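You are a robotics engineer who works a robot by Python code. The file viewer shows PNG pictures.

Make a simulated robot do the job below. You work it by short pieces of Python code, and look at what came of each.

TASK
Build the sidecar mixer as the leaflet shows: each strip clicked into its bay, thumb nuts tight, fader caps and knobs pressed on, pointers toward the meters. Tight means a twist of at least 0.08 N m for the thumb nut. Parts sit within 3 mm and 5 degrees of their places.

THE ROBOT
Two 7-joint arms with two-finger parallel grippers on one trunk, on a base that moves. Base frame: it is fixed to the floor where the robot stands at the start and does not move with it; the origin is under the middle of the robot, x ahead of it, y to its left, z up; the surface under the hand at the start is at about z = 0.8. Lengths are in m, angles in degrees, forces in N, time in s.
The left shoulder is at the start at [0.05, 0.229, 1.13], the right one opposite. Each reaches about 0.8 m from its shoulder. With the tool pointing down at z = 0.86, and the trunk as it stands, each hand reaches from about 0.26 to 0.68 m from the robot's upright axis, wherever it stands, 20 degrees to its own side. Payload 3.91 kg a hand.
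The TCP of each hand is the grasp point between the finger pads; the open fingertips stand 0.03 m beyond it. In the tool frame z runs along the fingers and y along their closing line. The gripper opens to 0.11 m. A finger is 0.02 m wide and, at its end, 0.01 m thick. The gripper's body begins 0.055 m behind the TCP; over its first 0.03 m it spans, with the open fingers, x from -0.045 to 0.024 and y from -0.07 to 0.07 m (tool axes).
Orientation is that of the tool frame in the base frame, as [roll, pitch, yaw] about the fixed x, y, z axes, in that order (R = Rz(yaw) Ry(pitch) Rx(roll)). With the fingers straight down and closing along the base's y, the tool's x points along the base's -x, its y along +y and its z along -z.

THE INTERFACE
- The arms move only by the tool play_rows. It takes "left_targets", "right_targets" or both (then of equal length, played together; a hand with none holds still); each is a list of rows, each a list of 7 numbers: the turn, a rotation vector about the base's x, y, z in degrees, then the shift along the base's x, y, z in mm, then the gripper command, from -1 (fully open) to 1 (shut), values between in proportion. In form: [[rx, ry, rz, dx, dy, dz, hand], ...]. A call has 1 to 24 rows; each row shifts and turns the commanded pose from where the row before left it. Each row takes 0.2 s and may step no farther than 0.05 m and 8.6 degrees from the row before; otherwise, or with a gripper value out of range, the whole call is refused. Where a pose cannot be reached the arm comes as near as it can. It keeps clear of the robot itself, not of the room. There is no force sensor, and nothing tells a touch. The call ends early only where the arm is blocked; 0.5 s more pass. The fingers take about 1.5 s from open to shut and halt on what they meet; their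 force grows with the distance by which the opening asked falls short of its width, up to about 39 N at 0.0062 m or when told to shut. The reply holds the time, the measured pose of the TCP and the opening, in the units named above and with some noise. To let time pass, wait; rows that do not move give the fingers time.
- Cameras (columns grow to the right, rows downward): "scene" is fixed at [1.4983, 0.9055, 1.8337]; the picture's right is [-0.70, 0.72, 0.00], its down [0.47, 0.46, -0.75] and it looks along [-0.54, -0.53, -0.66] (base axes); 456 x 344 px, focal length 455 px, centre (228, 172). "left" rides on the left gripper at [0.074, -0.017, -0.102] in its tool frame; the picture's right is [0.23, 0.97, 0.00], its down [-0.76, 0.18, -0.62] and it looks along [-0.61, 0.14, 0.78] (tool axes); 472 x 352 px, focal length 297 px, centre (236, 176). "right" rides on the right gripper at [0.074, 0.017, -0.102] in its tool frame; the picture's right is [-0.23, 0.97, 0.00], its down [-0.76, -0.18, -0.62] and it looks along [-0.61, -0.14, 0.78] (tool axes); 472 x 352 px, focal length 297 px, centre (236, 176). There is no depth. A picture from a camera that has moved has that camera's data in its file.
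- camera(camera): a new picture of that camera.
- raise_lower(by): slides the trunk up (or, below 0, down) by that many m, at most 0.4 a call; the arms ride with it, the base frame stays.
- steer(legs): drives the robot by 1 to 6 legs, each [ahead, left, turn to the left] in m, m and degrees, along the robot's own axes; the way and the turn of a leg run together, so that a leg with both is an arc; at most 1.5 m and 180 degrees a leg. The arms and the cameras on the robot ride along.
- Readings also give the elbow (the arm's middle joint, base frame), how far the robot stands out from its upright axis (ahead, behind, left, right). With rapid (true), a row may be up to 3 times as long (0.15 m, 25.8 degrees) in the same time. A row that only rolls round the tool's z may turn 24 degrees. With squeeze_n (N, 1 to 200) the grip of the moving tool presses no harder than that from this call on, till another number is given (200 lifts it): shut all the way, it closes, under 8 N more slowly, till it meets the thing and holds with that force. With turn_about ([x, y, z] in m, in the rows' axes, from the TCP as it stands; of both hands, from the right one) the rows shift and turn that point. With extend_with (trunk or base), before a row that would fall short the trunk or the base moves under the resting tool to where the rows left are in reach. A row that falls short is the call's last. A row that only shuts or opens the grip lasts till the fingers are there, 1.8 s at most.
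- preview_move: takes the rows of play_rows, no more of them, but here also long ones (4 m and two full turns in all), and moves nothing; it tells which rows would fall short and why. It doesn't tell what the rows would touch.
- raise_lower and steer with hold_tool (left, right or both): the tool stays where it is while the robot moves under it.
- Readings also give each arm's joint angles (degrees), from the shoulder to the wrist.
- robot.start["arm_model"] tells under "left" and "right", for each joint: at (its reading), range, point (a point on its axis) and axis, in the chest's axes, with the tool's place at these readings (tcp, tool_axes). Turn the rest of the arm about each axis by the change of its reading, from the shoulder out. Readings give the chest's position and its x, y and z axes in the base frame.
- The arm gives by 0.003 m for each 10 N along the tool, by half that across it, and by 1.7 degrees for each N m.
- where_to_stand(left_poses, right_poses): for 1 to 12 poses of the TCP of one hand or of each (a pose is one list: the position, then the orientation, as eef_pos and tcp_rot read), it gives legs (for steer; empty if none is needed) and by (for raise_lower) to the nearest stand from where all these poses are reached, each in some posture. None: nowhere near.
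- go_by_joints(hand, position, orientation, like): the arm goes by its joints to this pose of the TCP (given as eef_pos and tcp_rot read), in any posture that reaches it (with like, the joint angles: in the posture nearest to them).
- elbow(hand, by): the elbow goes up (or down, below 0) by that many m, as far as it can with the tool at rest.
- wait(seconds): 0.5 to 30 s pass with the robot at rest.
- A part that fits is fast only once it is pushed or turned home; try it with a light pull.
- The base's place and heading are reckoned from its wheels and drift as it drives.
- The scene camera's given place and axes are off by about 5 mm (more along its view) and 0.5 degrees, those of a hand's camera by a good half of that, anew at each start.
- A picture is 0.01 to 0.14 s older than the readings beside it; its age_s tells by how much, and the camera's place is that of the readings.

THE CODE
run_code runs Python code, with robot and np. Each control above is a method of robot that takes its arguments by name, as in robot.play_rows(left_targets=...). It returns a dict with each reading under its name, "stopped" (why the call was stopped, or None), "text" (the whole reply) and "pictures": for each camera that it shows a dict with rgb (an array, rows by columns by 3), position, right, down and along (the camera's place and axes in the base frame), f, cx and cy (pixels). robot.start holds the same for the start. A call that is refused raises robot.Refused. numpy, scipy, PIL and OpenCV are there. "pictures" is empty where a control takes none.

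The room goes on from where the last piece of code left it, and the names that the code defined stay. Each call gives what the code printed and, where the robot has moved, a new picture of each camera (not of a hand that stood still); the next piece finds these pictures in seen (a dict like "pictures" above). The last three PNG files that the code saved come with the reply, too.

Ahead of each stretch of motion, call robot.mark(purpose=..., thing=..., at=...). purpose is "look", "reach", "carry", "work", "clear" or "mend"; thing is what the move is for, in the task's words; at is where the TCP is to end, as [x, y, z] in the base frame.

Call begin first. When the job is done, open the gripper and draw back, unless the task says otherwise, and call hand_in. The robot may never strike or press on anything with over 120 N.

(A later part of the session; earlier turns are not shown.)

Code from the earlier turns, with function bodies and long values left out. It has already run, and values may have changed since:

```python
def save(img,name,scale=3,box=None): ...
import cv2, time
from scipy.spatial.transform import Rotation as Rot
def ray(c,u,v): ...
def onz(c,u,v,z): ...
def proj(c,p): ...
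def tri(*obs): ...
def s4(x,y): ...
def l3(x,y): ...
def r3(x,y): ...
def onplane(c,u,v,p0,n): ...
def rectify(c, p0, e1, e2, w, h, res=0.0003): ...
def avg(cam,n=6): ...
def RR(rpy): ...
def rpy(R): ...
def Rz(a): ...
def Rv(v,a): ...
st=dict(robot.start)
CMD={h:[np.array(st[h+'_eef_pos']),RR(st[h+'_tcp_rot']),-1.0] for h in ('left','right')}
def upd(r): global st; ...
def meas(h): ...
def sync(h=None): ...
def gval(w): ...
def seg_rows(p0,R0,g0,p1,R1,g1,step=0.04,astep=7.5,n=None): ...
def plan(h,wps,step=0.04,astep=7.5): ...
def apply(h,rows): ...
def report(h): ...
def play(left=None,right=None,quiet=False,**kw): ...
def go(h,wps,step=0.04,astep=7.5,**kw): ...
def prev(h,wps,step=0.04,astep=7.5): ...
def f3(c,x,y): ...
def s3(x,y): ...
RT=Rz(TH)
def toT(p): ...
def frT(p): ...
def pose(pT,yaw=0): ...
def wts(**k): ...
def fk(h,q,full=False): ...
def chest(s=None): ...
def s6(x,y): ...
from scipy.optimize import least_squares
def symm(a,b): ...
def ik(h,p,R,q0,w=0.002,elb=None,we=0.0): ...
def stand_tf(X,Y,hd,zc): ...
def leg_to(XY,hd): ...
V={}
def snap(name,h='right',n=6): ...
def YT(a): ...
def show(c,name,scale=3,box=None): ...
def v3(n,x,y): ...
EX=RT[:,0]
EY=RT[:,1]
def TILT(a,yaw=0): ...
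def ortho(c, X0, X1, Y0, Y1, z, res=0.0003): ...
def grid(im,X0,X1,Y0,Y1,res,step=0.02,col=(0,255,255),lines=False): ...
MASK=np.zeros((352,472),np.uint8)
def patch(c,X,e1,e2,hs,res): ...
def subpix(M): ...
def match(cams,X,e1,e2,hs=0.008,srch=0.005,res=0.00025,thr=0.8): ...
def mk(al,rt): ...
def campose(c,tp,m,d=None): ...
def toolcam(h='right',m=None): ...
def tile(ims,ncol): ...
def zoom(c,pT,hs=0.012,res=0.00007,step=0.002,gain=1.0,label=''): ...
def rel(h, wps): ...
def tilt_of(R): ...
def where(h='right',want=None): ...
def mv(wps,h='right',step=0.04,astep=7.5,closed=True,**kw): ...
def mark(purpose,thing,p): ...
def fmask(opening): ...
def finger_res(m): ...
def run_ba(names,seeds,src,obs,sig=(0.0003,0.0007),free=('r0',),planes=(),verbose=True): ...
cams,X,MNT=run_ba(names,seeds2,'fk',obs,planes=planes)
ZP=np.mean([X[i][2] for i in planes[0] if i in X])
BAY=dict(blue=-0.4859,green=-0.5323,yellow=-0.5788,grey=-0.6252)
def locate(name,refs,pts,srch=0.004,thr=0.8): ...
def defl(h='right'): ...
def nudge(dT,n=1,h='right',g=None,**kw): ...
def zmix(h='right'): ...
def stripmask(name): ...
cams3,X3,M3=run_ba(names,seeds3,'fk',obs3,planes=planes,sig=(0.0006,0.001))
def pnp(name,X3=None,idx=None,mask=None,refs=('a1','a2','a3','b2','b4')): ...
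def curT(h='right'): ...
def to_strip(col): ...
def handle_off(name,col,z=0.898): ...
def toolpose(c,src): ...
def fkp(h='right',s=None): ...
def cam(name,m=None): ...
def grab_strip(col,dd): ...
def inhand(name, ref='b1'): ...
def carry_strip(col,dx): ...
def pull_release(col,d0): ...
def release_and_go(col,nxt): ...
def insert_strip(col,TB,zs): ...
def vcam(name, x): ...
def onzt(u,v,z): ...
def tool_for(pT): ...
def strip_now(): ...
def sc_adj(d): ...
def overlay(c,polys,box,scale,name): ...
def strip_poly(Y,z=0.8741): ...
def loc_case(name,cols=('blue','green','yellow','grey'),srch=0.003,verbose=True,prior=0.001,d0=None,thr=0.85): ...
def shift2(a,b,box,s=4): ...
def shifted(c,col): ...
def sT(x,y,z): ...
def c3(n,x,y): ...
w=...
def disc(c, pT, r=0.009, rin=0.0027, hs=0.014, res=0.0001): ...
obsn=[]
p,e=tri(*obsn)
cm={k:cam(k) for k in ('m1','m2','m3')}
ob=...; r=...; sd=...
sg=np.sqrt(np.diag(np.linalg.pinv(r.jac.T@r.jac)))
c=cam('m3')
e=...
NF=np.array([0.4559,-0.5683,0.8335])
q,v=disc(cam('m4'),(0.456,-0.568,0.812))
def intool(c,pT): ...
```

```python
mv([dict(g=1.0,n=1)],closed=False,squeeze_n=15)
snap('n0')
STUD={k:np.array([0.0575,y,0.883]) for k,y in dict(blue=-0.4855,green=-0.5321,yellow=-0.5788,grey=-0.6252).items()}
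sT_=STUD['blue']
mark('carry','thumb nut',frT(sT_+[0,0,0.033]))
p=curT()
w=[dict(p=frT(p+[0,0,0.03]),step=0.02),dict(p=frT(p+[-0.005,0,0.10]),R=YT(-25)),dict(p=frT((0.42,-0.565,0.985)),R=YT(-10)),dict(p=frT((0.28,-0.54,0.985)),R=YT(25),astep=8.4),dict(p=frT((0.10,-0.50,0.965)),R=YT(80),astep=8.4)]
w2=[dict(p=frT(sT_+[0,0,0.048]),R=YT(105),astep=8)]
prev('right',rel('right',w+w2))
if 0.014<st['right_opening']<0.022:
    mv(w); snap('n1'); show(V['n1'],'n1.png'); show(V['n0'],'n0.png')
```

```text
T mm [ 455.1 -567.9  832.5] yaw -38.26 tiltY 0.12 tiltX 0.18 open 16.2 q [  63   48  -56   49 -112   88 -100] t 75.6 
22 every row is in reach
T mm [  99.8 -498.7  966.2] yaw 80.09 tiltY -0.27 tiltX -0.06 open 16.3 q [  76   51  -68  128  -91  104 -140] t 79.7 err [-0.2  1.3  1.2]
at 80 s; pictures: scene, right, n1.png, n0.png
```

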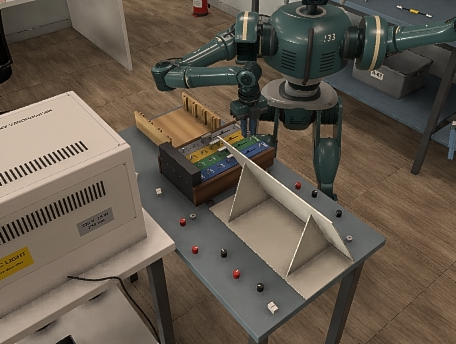

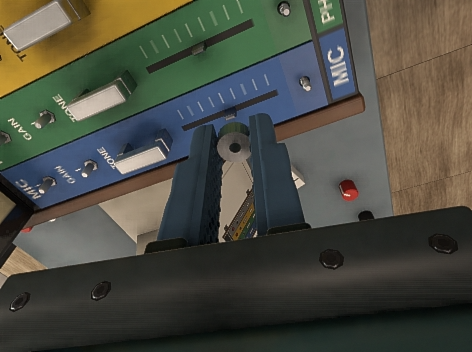

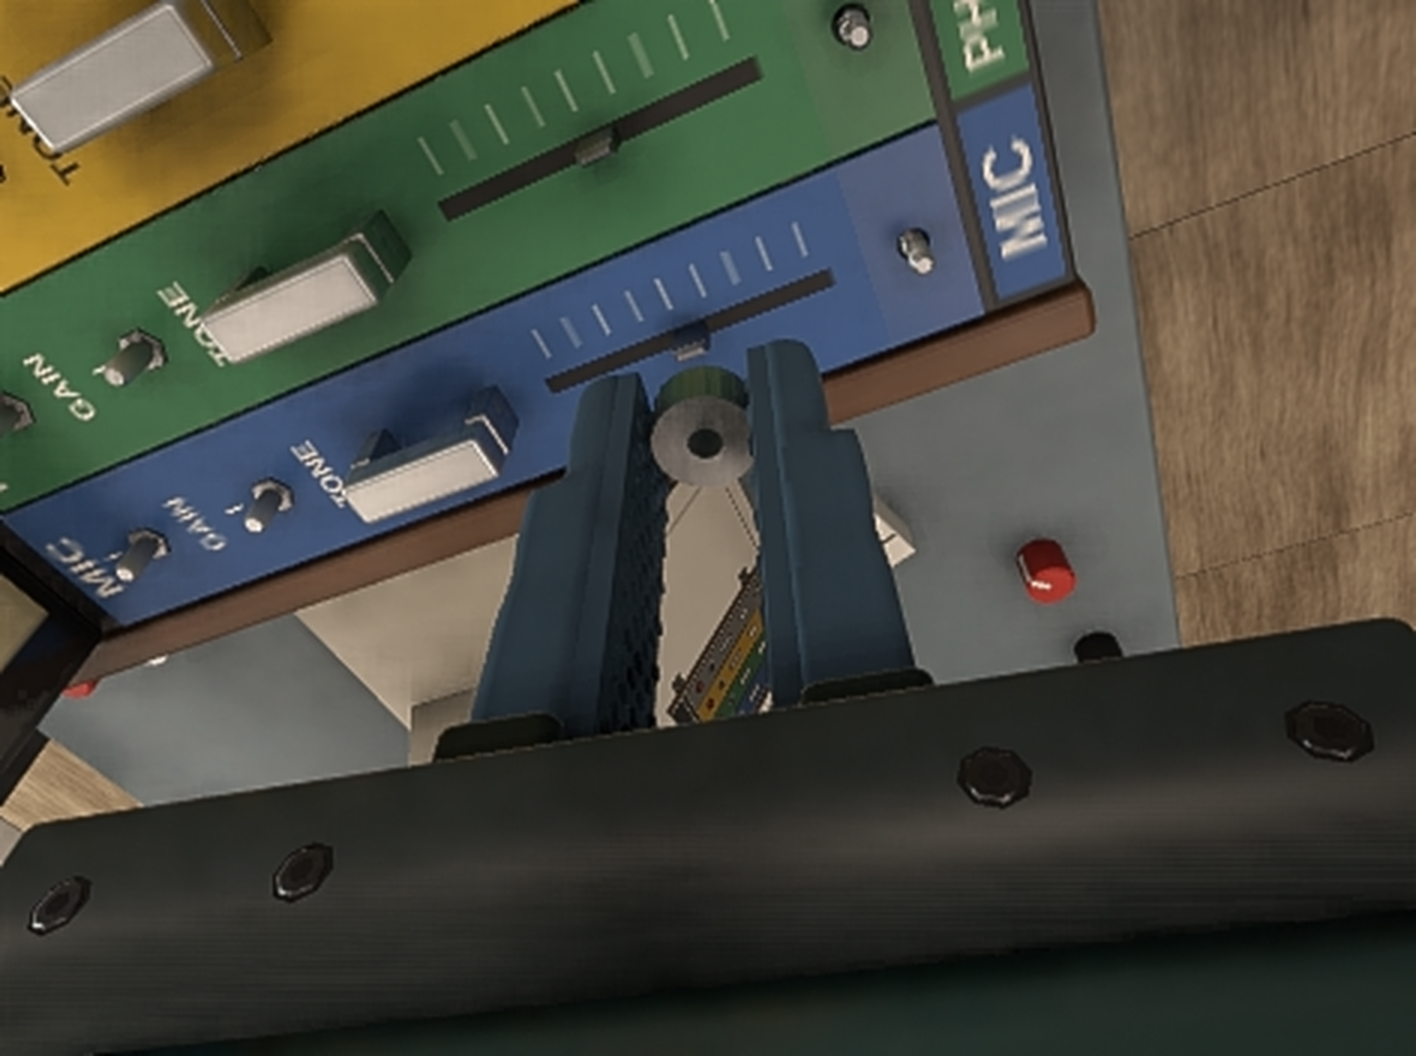

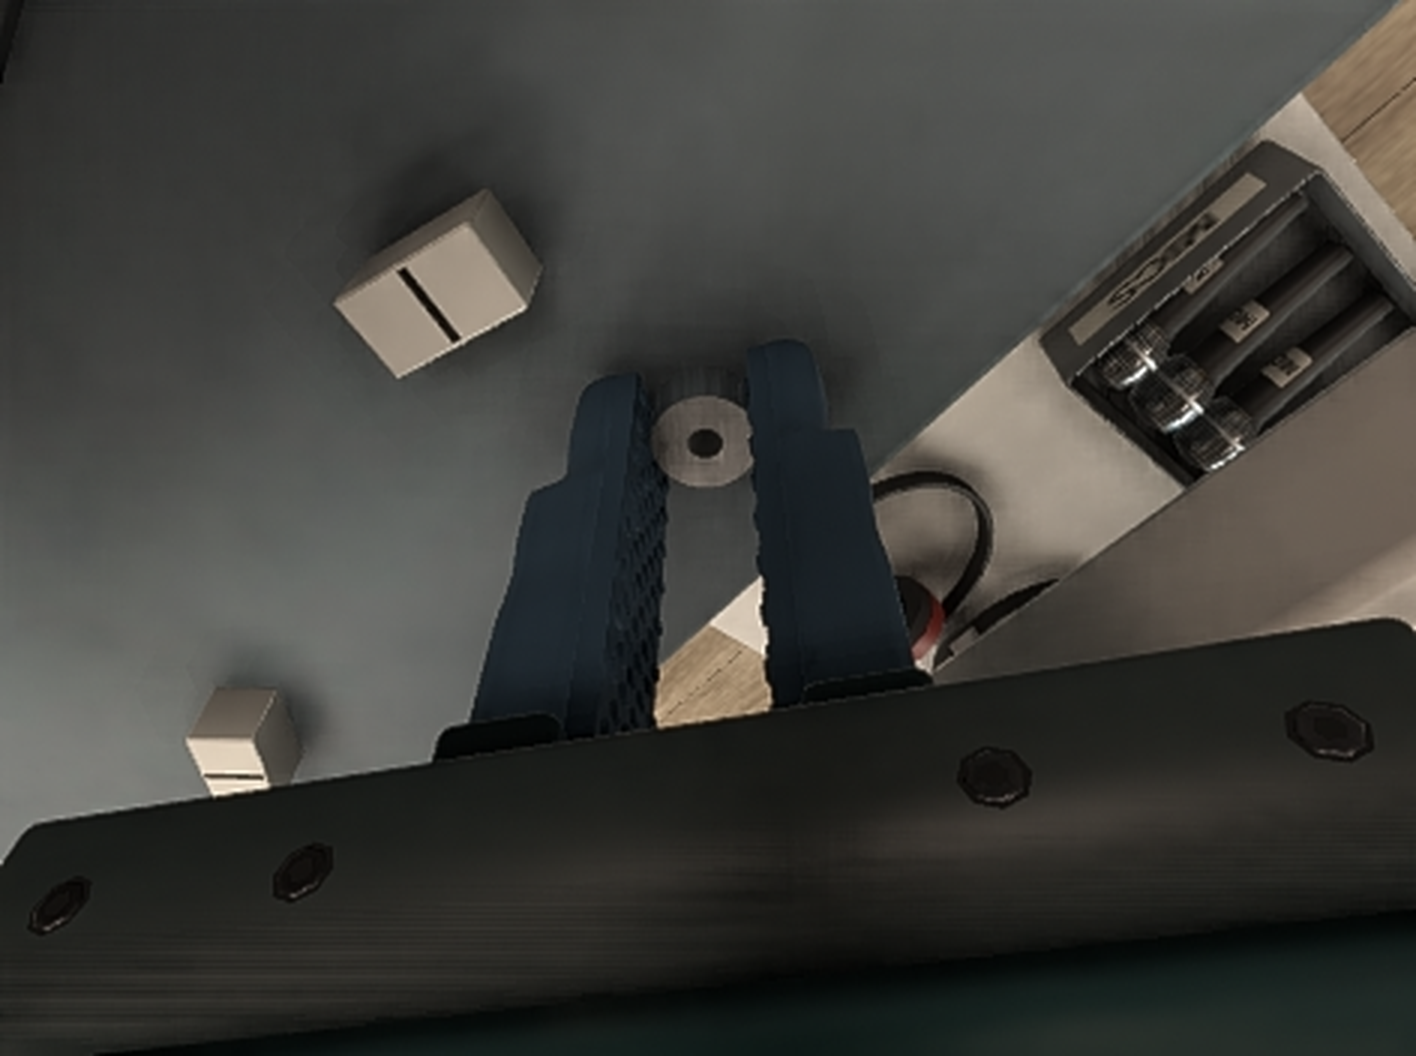

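```python
where()
mv(w2); snap('n2'); show(V['n2'],'n2.png')
```

```text
T mm [  99.8 -498.7  966.2] yaw 80.09 tiltY -0.27 tiltX -0.06 open 16.3 q [  76   51  -68  128  -91  104 -140] t 79.7 
T mm [  56.6 -485.2  929.2] yaw 105.16 tiltY -0.05 tiltX 0.23 open 16.3 q [  73   45  -74  130  -97  100 -157] t 81.0 err [-0.9  0.3 -1.8]
at 81 s; pictures: scene, right, n2.png
```

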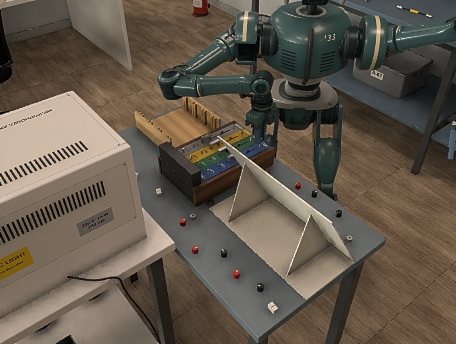

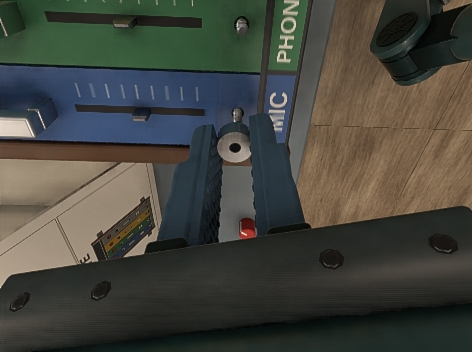

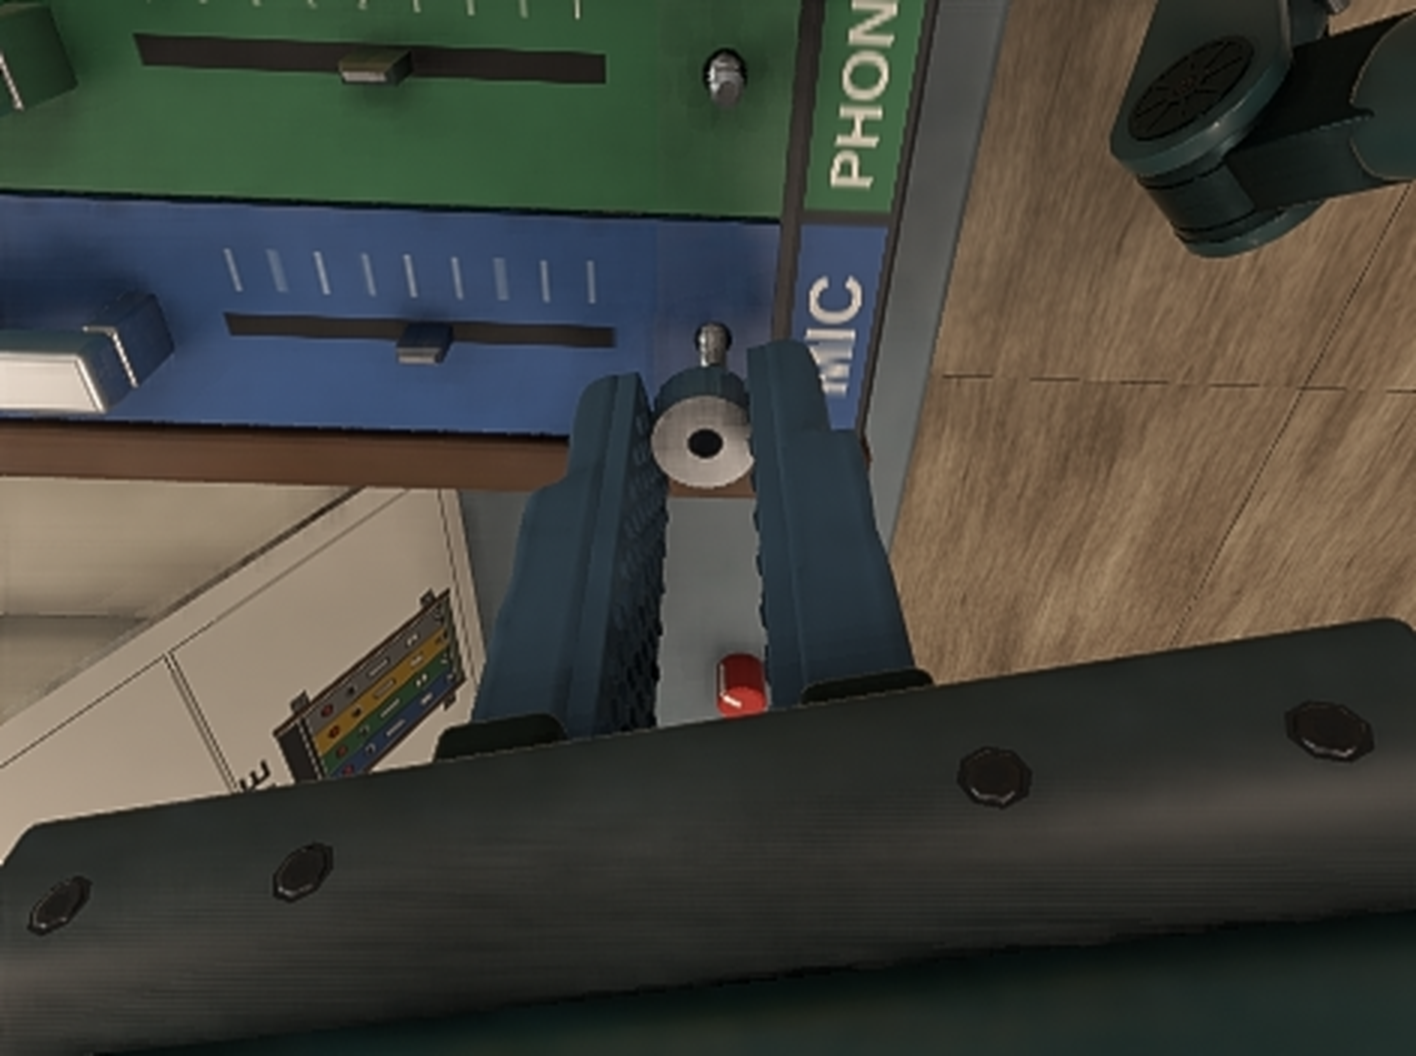

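```python
def heldmask(name):
    m=fmask(V[name]['st']['right_opening']); cv2.ellipse(m,(234,140),(24,28),0,0,360,255,-1); return m
for k in ('n1','n2'): V[k]['mask']=heldmask(k)
for k in ('j1','j2','j3','j4','j5'): V[k]['mask']=stripmask(k)
for k in ('m0','grey_p','grey_q'): V[k]['mask']=fmask(V[k]['st']['right_opening'])
nm=['m0','j1','j2','j3','j5','grey_q','n1','n2']
cs={k:cam(k) for k in nm}
CF=[];CP=[]
for col,Y in BAY.items():
    for (x,dy,hs) in [(0.078,0,0.005),(0.085,-0.0105,0.0055),(0.101,-0.0105,0.0055),(0.126,-0.0105,0.0055),(0.139,-0.0105,0.0055),(0.148,0,0.005),(0.215,0.005,0.005),(0.215,-0.005,0.005),(0.258,0,0.006),(0.299,0.006,0.005),(0.299,-0.006,0.005)]:
        CP.append(len(CF)); CF.append((frT((x,Y+dy,ZP)),EX,EY,hs))
    for x in (0.1615,0.1955): CF.append((frT((x,Y,0.8978)),EX,EY,0.0045))
    CF.append((frT((0.035,Y,0.8715)),EX,EY,0.006))
ob=[match(cs,*s,srch=0.003,thr=0.8) for s in CF]
csB,XB,MB=run_ba(nm,CF,'est',ob,sig=(0.0004,0.0008),planes=[CP])
CF2=[(XB.get(i,s[0]),)+s[1:] for i,s in enumerate(CF)]
ob=[match(csB,*s,srch=0.0015,thr=0.85) for s in CF2]
csB,XB,MB=run_ba(nm,CF2,'est',ob,sig=(0.0004,0.0008),planes=[CP])
print('old',MNT[:3]*1000,np.degrees(MNT[3:]))
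ZB=np.mean([XB[i][2] for i in CP if i in XB])
save(tile([zoom(csB[k],(0.0575,BAY[c_],z),gain=1.3,label=k) for k in('n1','n2') for c_ in('blue','green') for z in (ZB,0.884)]+[zoom(csB[k],(0.1125,BAY[c_],z),gain=1.3,label=k) for k in('n1','n2') for c_ in('blue','green') for z in (ZB,0.886)],4),'g.png',1)
```

```text
est cost 67.7 nobs 97 med px 0.040342985586868 mount mm [1.4296 0.4997 1.8668] deg [-0.1741  0.1769  0.059 ] finger [ 0.1  0.3  0.   0.8  0.1  0.   0.2  0.5 -0.3 -0.5 -0.  -0.1 -0.2 -0.5]
   m0 11 [-0.16 -0.14 -0.15] [-0.    0.   -0.01]
   j1 16 [-0.4   0.28  0.54] [ 0.02 -0.01  0.01]
   j2 14 [0.26 0.04 0.37] [ 0.   -0.    0.03]
   j3 15 [-0.22 -0.38  0.09] [-0.05  0.    0.03]
   j5 9 [ 0.29  0.41 -0.38] [ 0.01  0.   -0.01]
   grey_q 9 [-0.11  0.23 -0.27] [ 0.01  0.01 -0.03]
   n1 16 [-0.09 -0.09  0.03] [ 0.01  0.01 -0.01]
   n2 7 [ 0.93 -0.33 -0.08] [-0.   -0.01 -0.01]
planes [np.float64(0.8731)]
est cost 42.3 nobs 91 med px 0.04286638208355953 mount mm [1.5385 0.3842 1.8953] deg [-0.2112  0.1346  0.0401] finger [ 0.1  0.3  0.   0.8  0.1  0.   0.2  0.5 -0.3 -0.5 -0.  -0.1 -0.2 -0.5]
   m0 10 [-0.19 -0.09 -0.13] [-0.01  0.01 -0.02]
   j1 15 [-0.44  0.26  0.47] [ 0.02 -0.01  0.01]
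   j2 13 [0.24 0.02 0.28] [ 0.01 -0.01  0.04]
   j3 14 [-0.24 -0.38  0.03] [-0.05 -0.    0.03]
   j5 9 [ 0.34  0.43 -0.57] [ 0.01  0.   -0.  ]
   grey_q 8 [-0.08  0.26 -0.41] [ 0.01  0.01 -0.04]
   n1 15 [-0.07 -0.13  0.19] [-0.    0.01  0.01]
   n2 7 [ 0.92 -0.33  0.  ] [-0.   -0.01 -0.01]
planes [np.float64(0.873)]
old [1.7115 0.5854 2.2957] [-0.0959  0.0053  0.0106]
at 81 s; pictures: g.png
```

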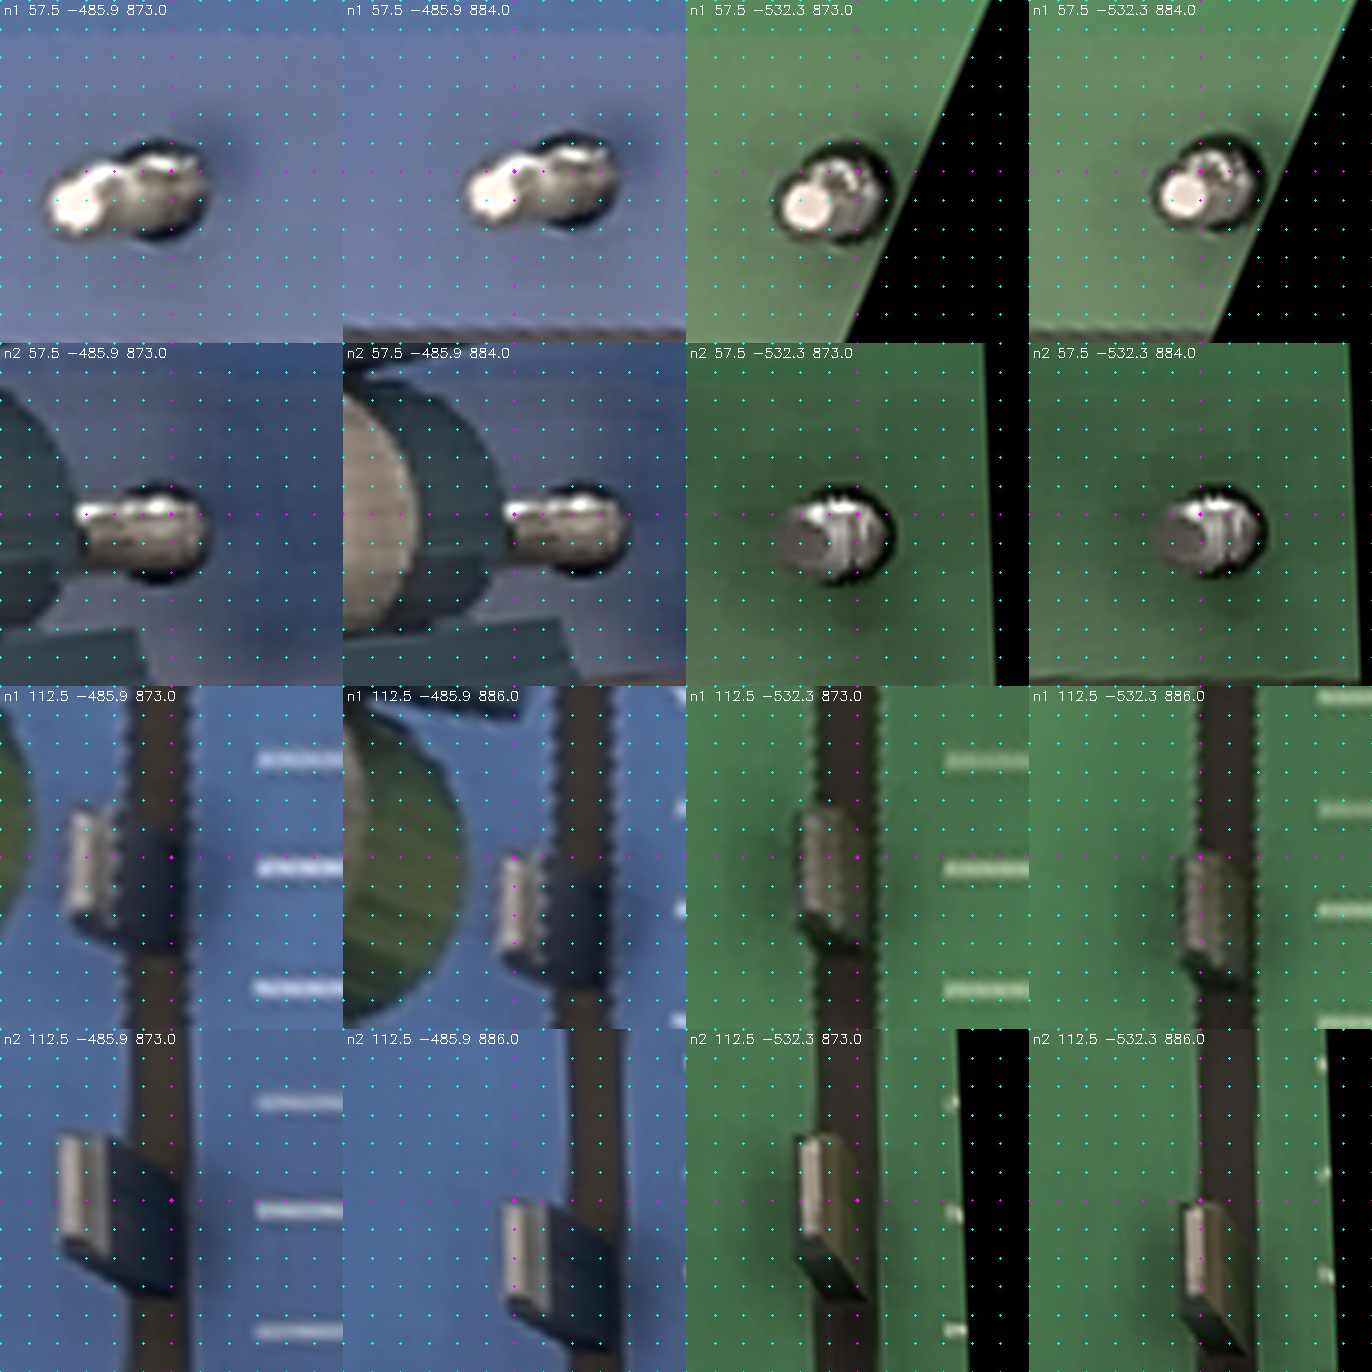

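```python
MNT=MB.copy(); ZP=0.873
BAY=dict(blue=-0.4850,green=-0.5314,yellow=-0.5779,grey=-0.6243)
STUD={k:np.array([0.0560,y,0.886]) for k,y in BAY.items()}
def hole_in_tool(name,z=0.0205,rin=0.0027):
    c=dict(toolcam()); c['rgb']=V[name]['rgb']; c['mask']=np.zeros_like(MASK); res=0.0001; hs=0.009
    im,_=patch(c,np.array([0,0,z]),np.array([1.,0,0]),np.array([0,1.,0]),hs,res); im=im.mean(2)
    k=int(rin*1.9/res); yy,xx=np.mgrid[-k:k+1,-k:k+1]; T_=np.clip((np.hypot(xx,yy)*res-rin)/0.0006+0.5,0,1).astype(np.float32)
    s=subpix(cv2.matchTemplate(im,T_,cv2.TM_CCOEFF_NORMED)); d=(s[0]+k)*res-hs
    return np.array([d[0],d[1],z])
REF=dict(csB)
def loc(name,srch=0.003,prior=0.0006,d0=None,thr=0.8,verbose=True,yawp=0.001,skip=None):
    c0=V[name]; tp=toolpose(c0,'est'); d=np.zeros(6) if d0 is None else np.array(d0)
    msk=c0.get('mask',fmask(c0['st']['right_opening'])); dp=d.copy()
    for it in range(2):
        c=campose(c0,tp,MNT,d); c['mask']=msk; Ps=[];Us=[]
        for i,Xp in XB.items():
            hs=CF2[i][3]
            if skip and skip(toT(Xp)): continue
            if (Xp-c['position'])@c['along']<0.03 or patch(c,Xp,EX,EY,hs,0.001)[1].max()>0: continue
            vd=(Xp-c['position'])/np.linalg.norm(Xp-c['position'])
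            rfs=sorted(ob[i],key=lambda k:-vd@((Xp-REF[k]['position'])/np.linalg.norm(Xp-REF[k]['position'])))
            for rf in rfs[:2]:
                cr=REF[rf]; Xr=onz(cr,*ob[i][rf],Xp[2]); T_,m_=patch(cr,Xr,EX,EY,hs,0.00025)
                k=int(round(srch/0.00025)); I_,_=patch(c,Xp,EX,EY,hs+k*0.00025,0.00025)
                if I_.shape[0]!=T_.shape[0]+2*k: I_,_=patch(c,Xp,EX,EY,((T_.shape[0]-1)//2+k)*0.00025,0.00025)
                s=subpix(cv2.matchTemplate(cv2.GaussianBlur(I_,(0,0),2),cv2.GaussianBlur(T_,(0,0),2),cv2.TM_CCOEFF_NORMED))
                if s and s[1]>thr:
                    e=(s[0]-k)*0.00025; Ps.append(Xp); Us.append(proj(c,Xp+e[0]*EX+e[1]*EY)); break
        if len(Ps)<2:
            print(name,'too few',len(Ps)); o=campose(c0,tp,MNT,d); o['d']=d; o['n']=len(Ps); return o
        Ps=np.array(Ps);Us=np.array(Us)
        r=least_squares(lambda d: np.r_[((proj(campose(c0,tp,MNT,d),Ps)-Us)/0.2).ravel(),(d-dp)/np.r_[prior,prior,0.0006,0.001,0.001,yawp]],d,loss='soft_l1',x_scale=0.001); d=r.x; srch=0.0015
    if verbose: print(name,len(Ps),'T',np.round(toT(tp[0]+d[:3])*1000,1),'d',np.round(RT.T@d[:3]*1000,1),np.round(np.degrees(RT.T@d[3:]),2),'res px',round(np.median(np.abs(r.fun[:-6]))*0.2,2))
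    o=campose(c0,tp,MNT,d); o['d']=d; o['n']=len(Ps); o['mask']=msk; return o
hn=hole_in_tool('n2'); print(hn*1000)
def partT(c,v): p,R=c['tp']; return toT(p+R@v)
c=loc('n2'); nb=partT(c,hn+[0,0,0.0107]); print(nb*1000)
dv=STUD['blue']+[0,0,0.0015]-nb; print(dv*1000)
nudge(dv,2); where(); snap('n3'); V['n3']['mask']=heldmask('n3'); c=loc('n3'); nb=partT(c,hn+[0,0,0.0107]); print((nb-STUD['blue'])*1000)
show(V['n3'],'n3.png',8,(170,80,300,190))
```

```text
[-0.6096 -0.2208 20.5   ]
n2 7 T [  57.5 -485.4  929.2] d [ 0.9 -0.2  0. ] [-0.   -0.01 -0.01] res px 0.03
[  57.6212 -484.6346  898.0016]
[ -1.6212  -0.3654 -10.5016]
T mm [  55.7 -485.8  918.2] yaw 105.06 tiltY -0.06 tiltX 0.14 open 16.3 q [  72   45  -75  130  -99   99 -157] t 81.6 
n3 6 T [  56.1 -486.   918.1] d [ 0.5 -0.2 -0.1] [ 0.    0.01 -0.04] res px 0.06
[ 0.2167 -0.2381  0.8718]
at 82 s; pictures: scene, right, n3.png
```

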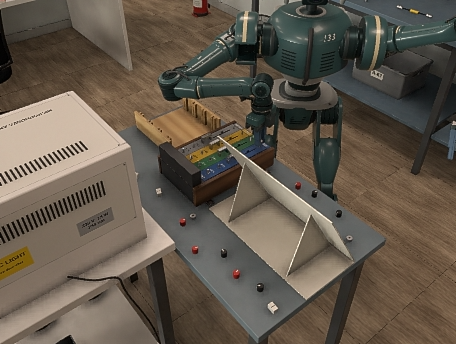

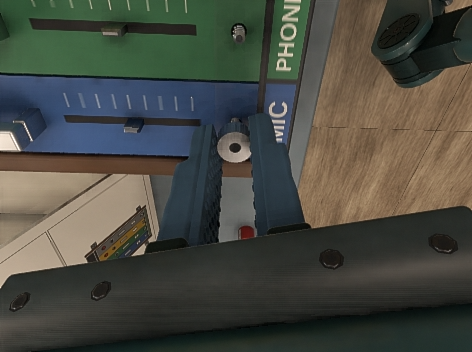

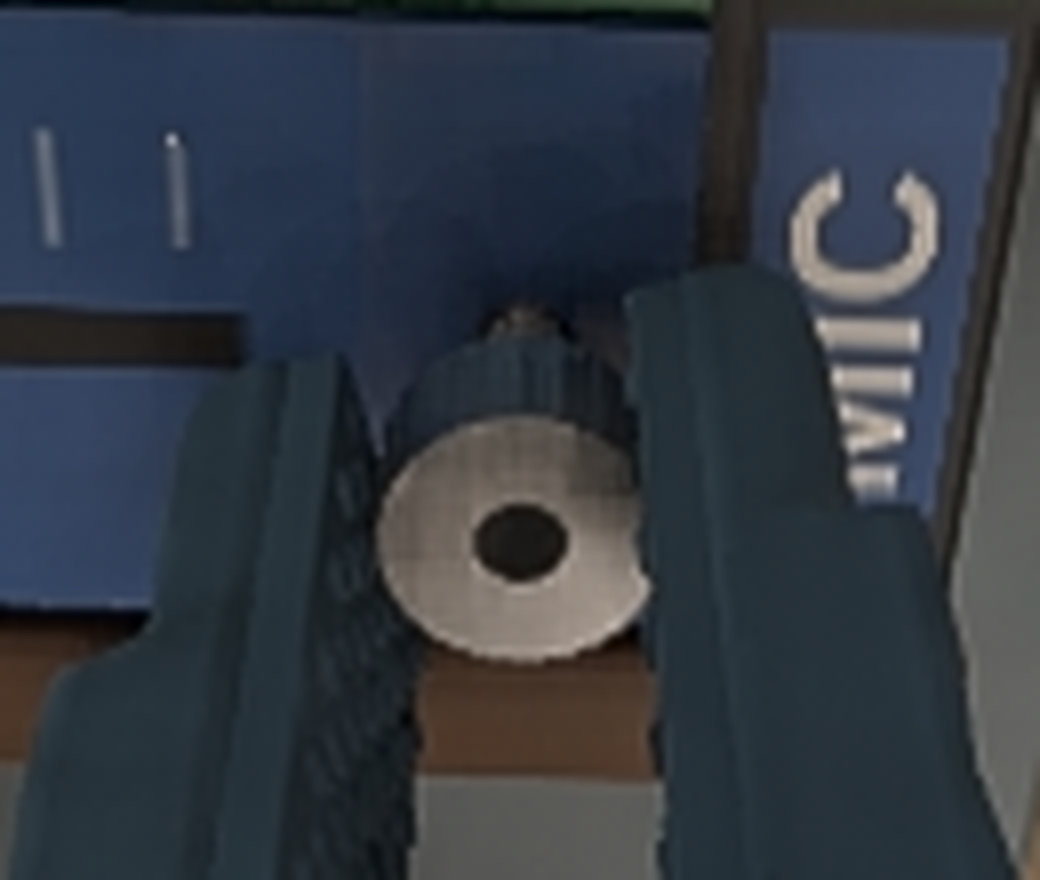

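```python
def nutstate(name,col,d0):
    snap(name); V[name]['mask']=heldmask(name); c=loc(name,verbose=False); h=hole_in_tool(name)
    nb=partT(c,hn+[0,0,0.0107]); tw=np.degrees((Rot.from_matrix(fkp()[1]@CMD['right'][1].T).as_rotvec())[2])
    print(name,'n',c['n'],'nut bottom-stud xy',np.round((nb-STUD[col])[:2]*1000,1),'gap to panel %.1f'%((nb[2]-ZP)*1000),'slip',np.round((h-hn)[:2]*1000,2),'defl',np.round((defl()-d0)*1000,1),'twist lag %.2f'%tw,'open %.1f'%(st['right_opening']*1000),'q7',st['right_joint angles'][6])
    return nb
d0=defl(); mark('work','thumb nut',frT(STUD['blue']+[0,0,0.018]))
nb=nutstate('n3','blue',d0)
nudge((-0.0002,0.0002,-0.006),2); nb=nutstate('n4','blue',d0)
if (defl()-d0)[2]<0.0012:
    nudge((0,0,-0.004),1); nb=nutstate('n5','blue',d0)
show(V['n5'] if 'n5' in V else V['n4'],'n3.png',8,(170,80,300,190))
```

```text
n3 n 6 nut bottom-stud xy [ 0.2 -0.2] gap to panel 13.9 slip [-0.  0.] defl [0. 0. 0.] twist lag -0.12 open 16.3 q7 -156.7
n4 n 6 nut bottom-stud xy [-0.1  0.1] gap to panel 8.6 slip [-0.    0.01] defl [-0.2  0.2  0.6] twist lag -0.16 open 16.3 q7 -156.9
n5 n 6 nut bottom-stud xy [ 0.1 -0.3] gap to panel 6.3 slip [-0.   -0.02] defl [0.  0.3 2.1] twist lag -0.14 open 16.3 q7 -157.0
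at 83 s; pictures: scene, right, n3.png
```

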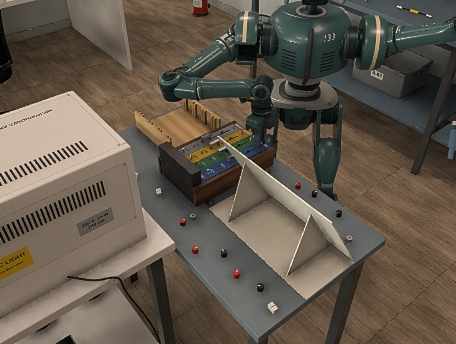

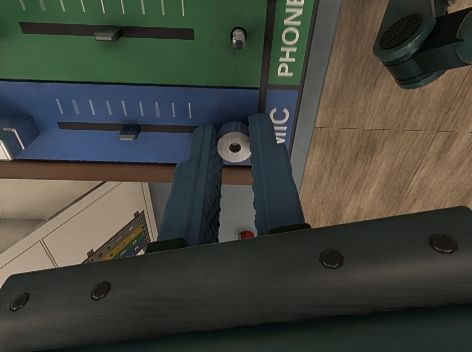

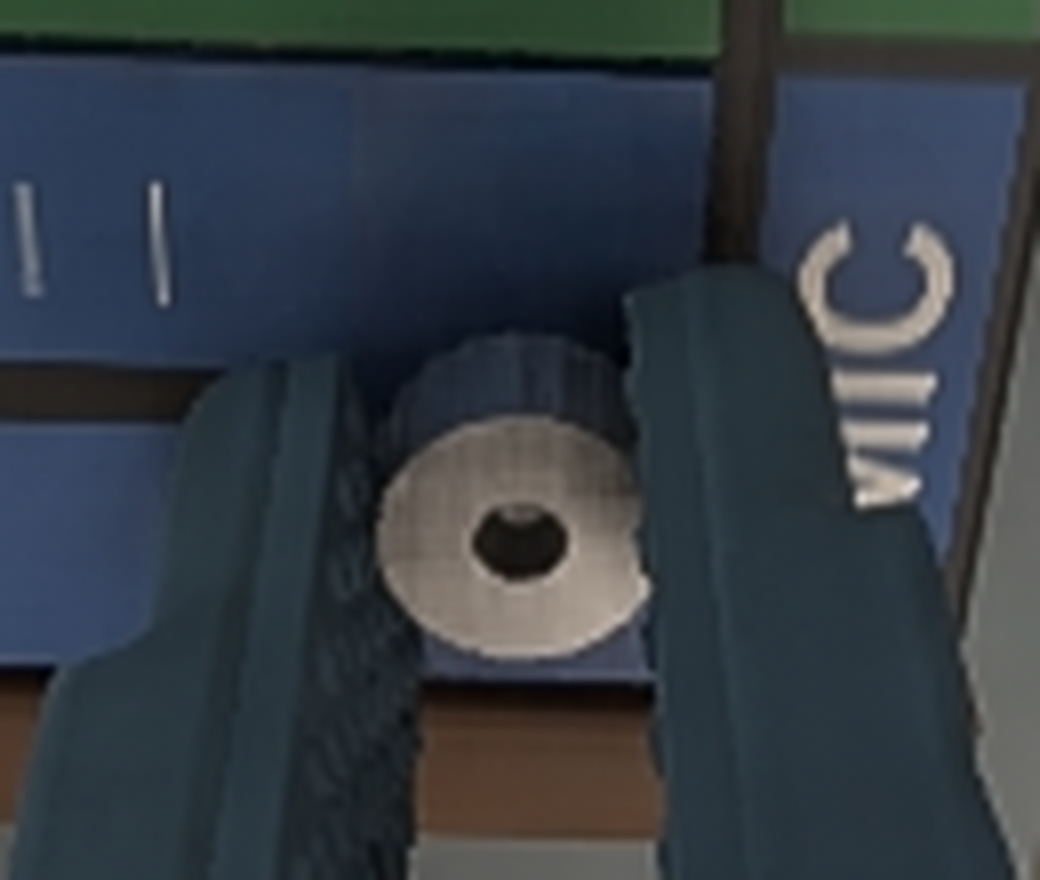

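```python
def turn(deg,feed=0.0,off=None,g=None,per=22.0):
    # deg>0: clockwise seen from above; off: point in the tool frame to turn about
    n=int(np.ceil(abs(deg)/per)); p,R,g0=CMD['right']; g=g0 if g is None else g
    off=np.zeros(3) if off is None else np.r_[off[:2],0]
    ax=R[:,2].copy(); rows=[]
    for i in range(n):
        R1=Rv(ax,deg/n)@R; dp=R@off-R1@off+np.array([0,0,-feed/n]); R=R1
        rows.append([*map(float,ax*deg/n),*map(float,dp*1000),g])
    return play(right=rows,quiet=True)
try:
    turn(110,0.0003,hn)
except robot.Refused as e:
    print('refused',e)
nb=nutstate('n6','blue',d0); print(st['stopped'])
show(V['n6'],'n3.png',8,(170,80,300,190))
```

```text
n6 too few 0
n6 n 0 nut bottom-stud xy [ 1.6 -1.5] gap to panel 5.6 slip [-0.06 -0.02] defl [ 2.  -1.5  1.9] twist lag 0.14 open 16.3 q7 -47.8
None
at 84 s; pictures: scene, right, n3.png
```

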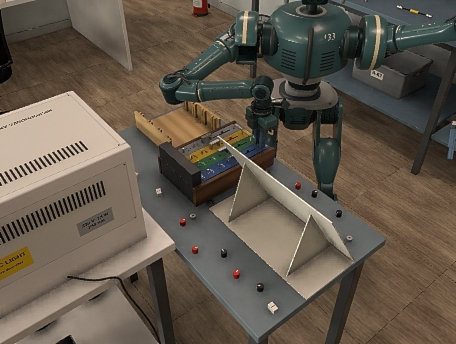

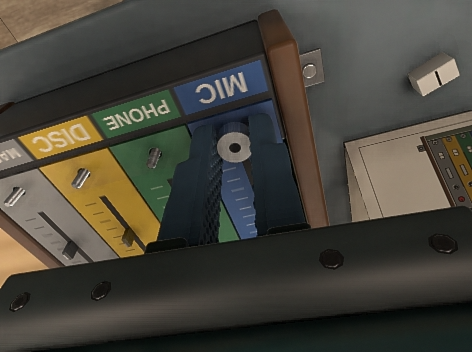

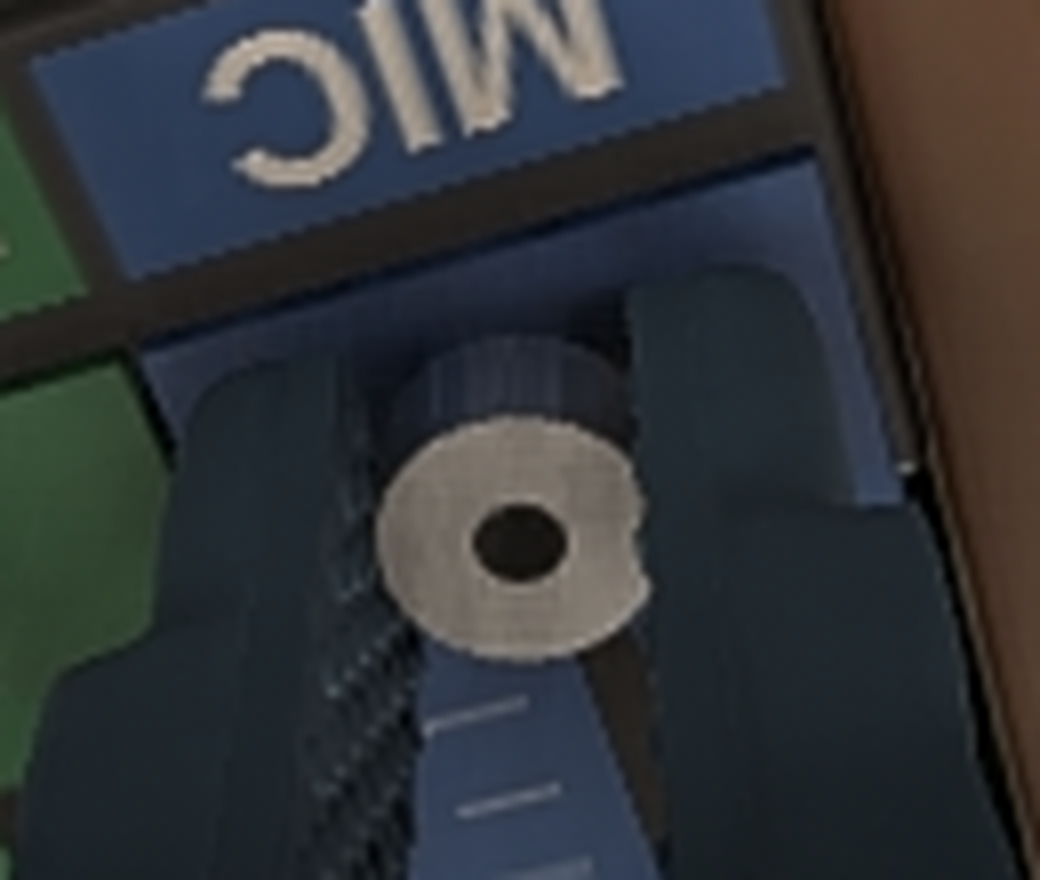

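```python
where(); print(toT(CMD['right'][0]))
for src in ('fk','read','cam'): print(src,toT(toolpose(V['n6'],src)[0]))
box=(0.015,0.13,-0.65,-0.45)
save(np.vstack([grid(ortho(c_,*box,ZP,0.00015),*box,0.00015,0.01) for c_ in(cam('n6'),csB['n1'])]),'g.png',1)
```

```text
T mm [  57.  -486.2  909.8] yaw -4.68 tiltY -0.01 tiltX -0.07 open 16.3 q [  68   44  -73  130 -101  101  -48] t 84.2 
[ 0.0538 -0.4863  0.908 ]
fk [ 0.0571 -0.4864  0.91  ]
read [ 0.0562 -0.486   0.9101]
cam [ 0.0557 -0.4867  0.9119]
at 84 s; pictures: g.png
```

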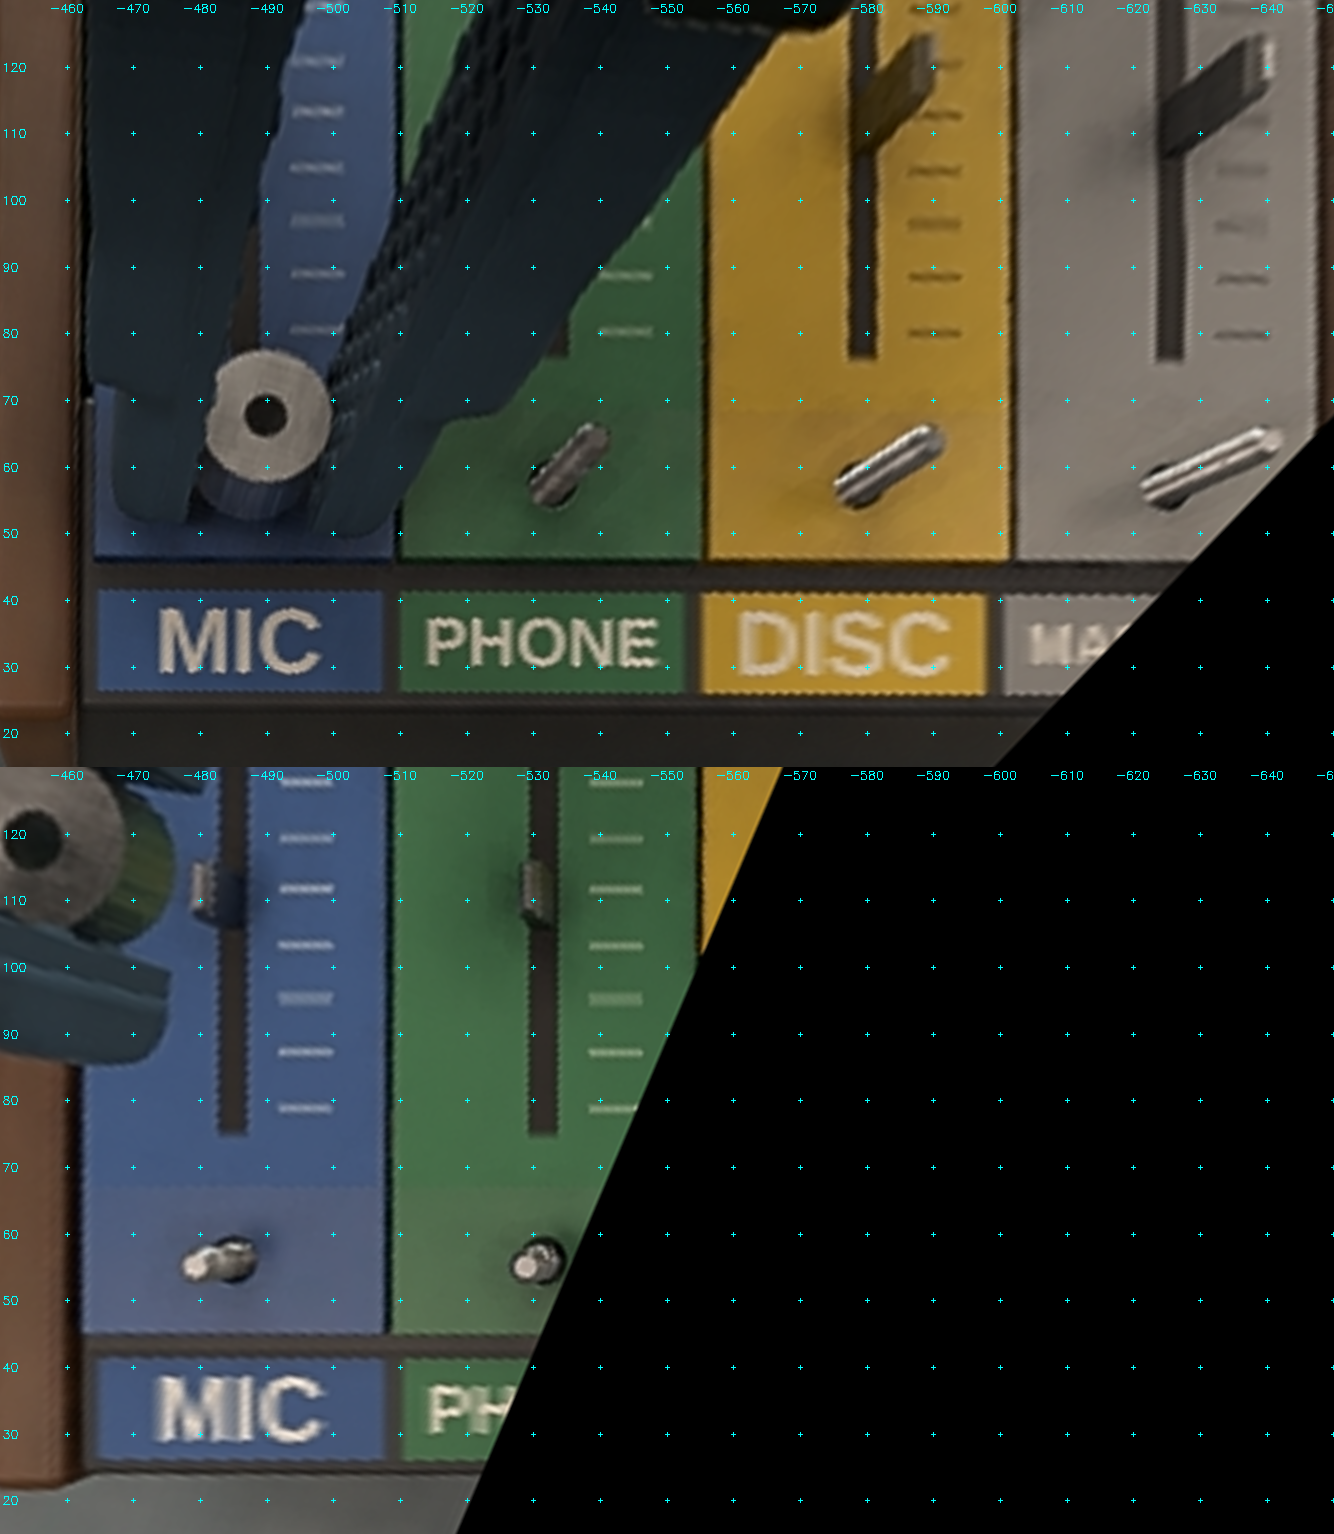

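```python
turn(212,0.0012,hn); print(st['stopped'])
nb=nutstate('n7','blue',d0); where()
show(V['n7'],'n3.png',3)
```

```text
None
n7 n 4 nut bottom-stud xy [ 0.8 -0.3] gap to panel 4.8 slip [-1.13 -0.08] defl [-0.1 -0.9  2.4] twist lag 0.05 open 16.3 q7 164.0
T mm [  55.7 -486.4  909.1] yaw 143.23 tiltY -0.28 tiltX -0.03 open 16.3 q [  65   44  -71  130 -103  102  164] t 86.6
at 87 s; pictures: scene, right, n3.png
```

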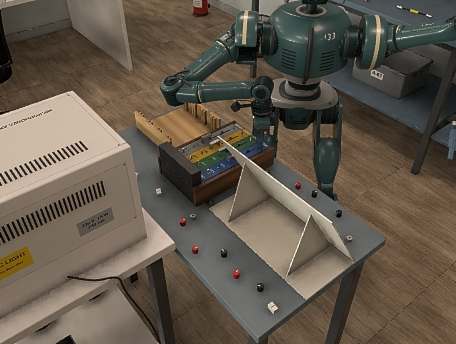

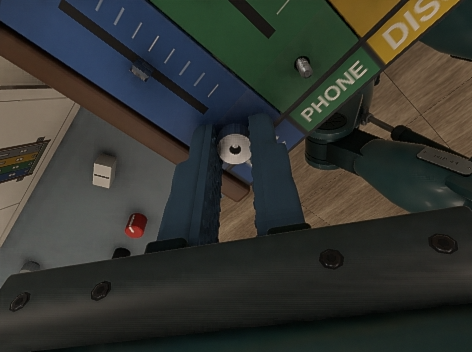

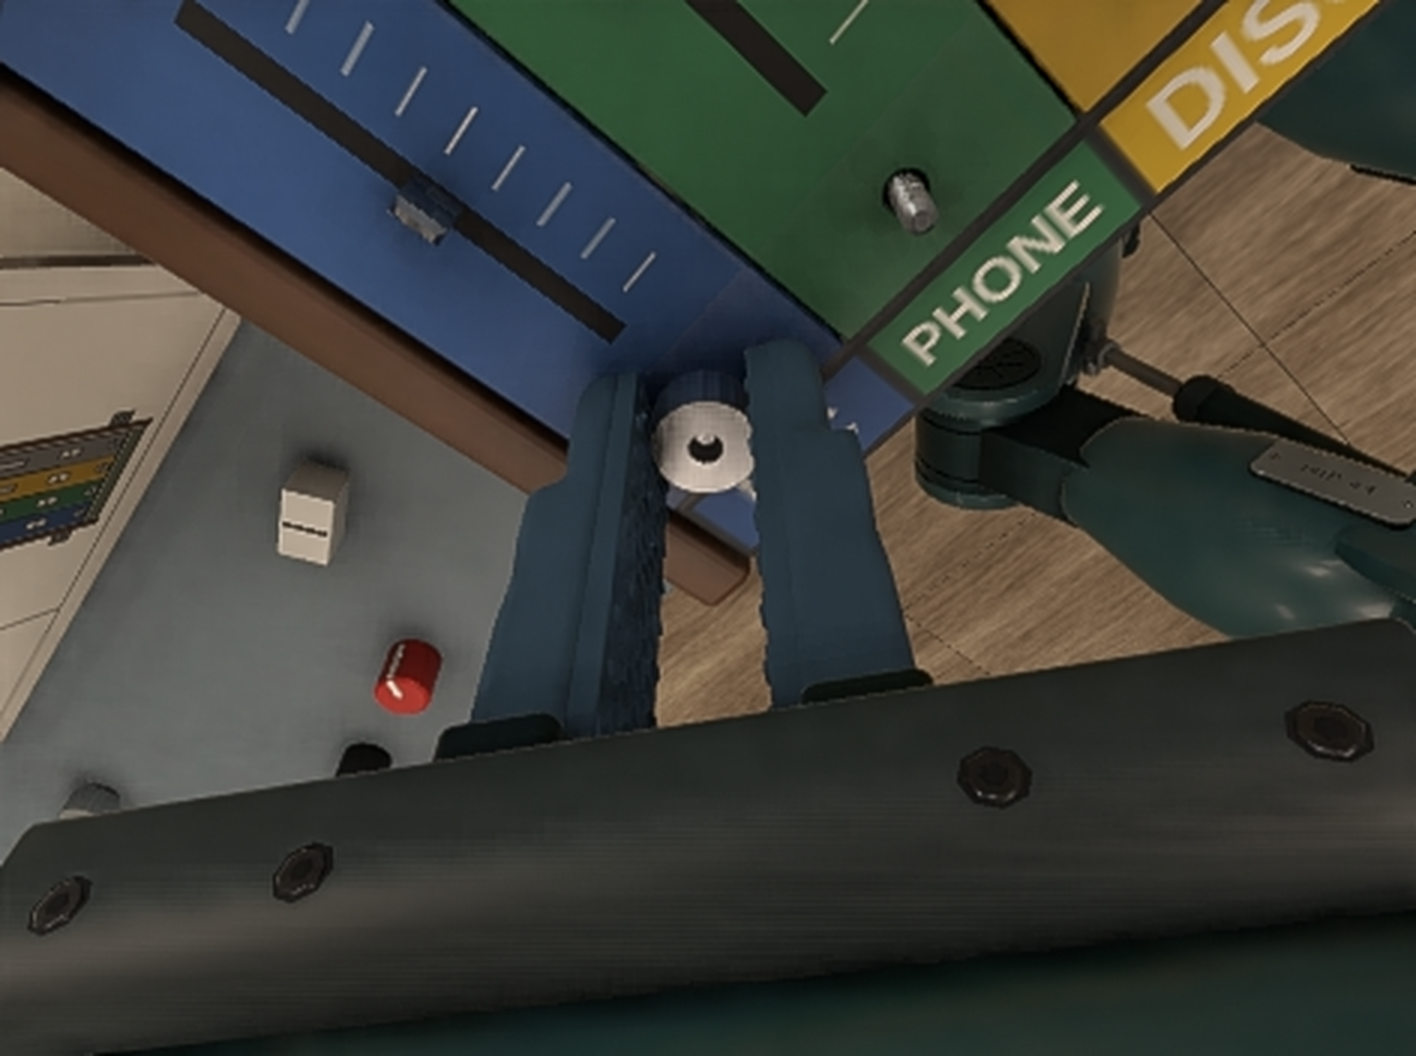

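```python
def toolzoom(name,z=0.0205,hs=0.016,res=0.00007,gain=1.3,cen=(0,0)):
    c=dict(toolcam()); c['rgb']=V[name]['rgb']; c['mask']=np.zeros_like(MASK)
    im,_=patch(c,np.array([cen[0],cen[1],z]),np.array([0,1.,0]),np.array([-1.,0,0]),hs,res); im=np.clip(im*gain,0,255).astype(np.uint8)
    n=im.shape[0]//2; k=int(hs/0.002)
    for a in range(-k,k+1):
        for b in range(-k,k+1): cv2.circle(im,(int(round(n+a*0.002/res)),int(round(n+b*0.002/res))),1,(255,0,255) if (a==0 or b==0) else (0,255,255),-1)
    cv2.putText(im,name,(3,14),cv2.FONT_HERSHEY_SIMPLEX,0.5,(255,255,255),1); return im
save(tile([toolzoom(k) for k in ('n2','n5','n6','n7')],2),'g.png',1)
for k in ('n5','n7'): loc(k)
```

```text
n5 6 T [  56.  -486.   910.5] d [ 0.5 -0.7  0.2] [ 0.    0.01 -0.04] res px 0.06
n7 4 T [  57.  -485.8  909. ] d [ 1.3  0.5 -0. ] [ 0.01 -0.01  0.02] res px 0.13
at 87 s; pictures: g.png
```

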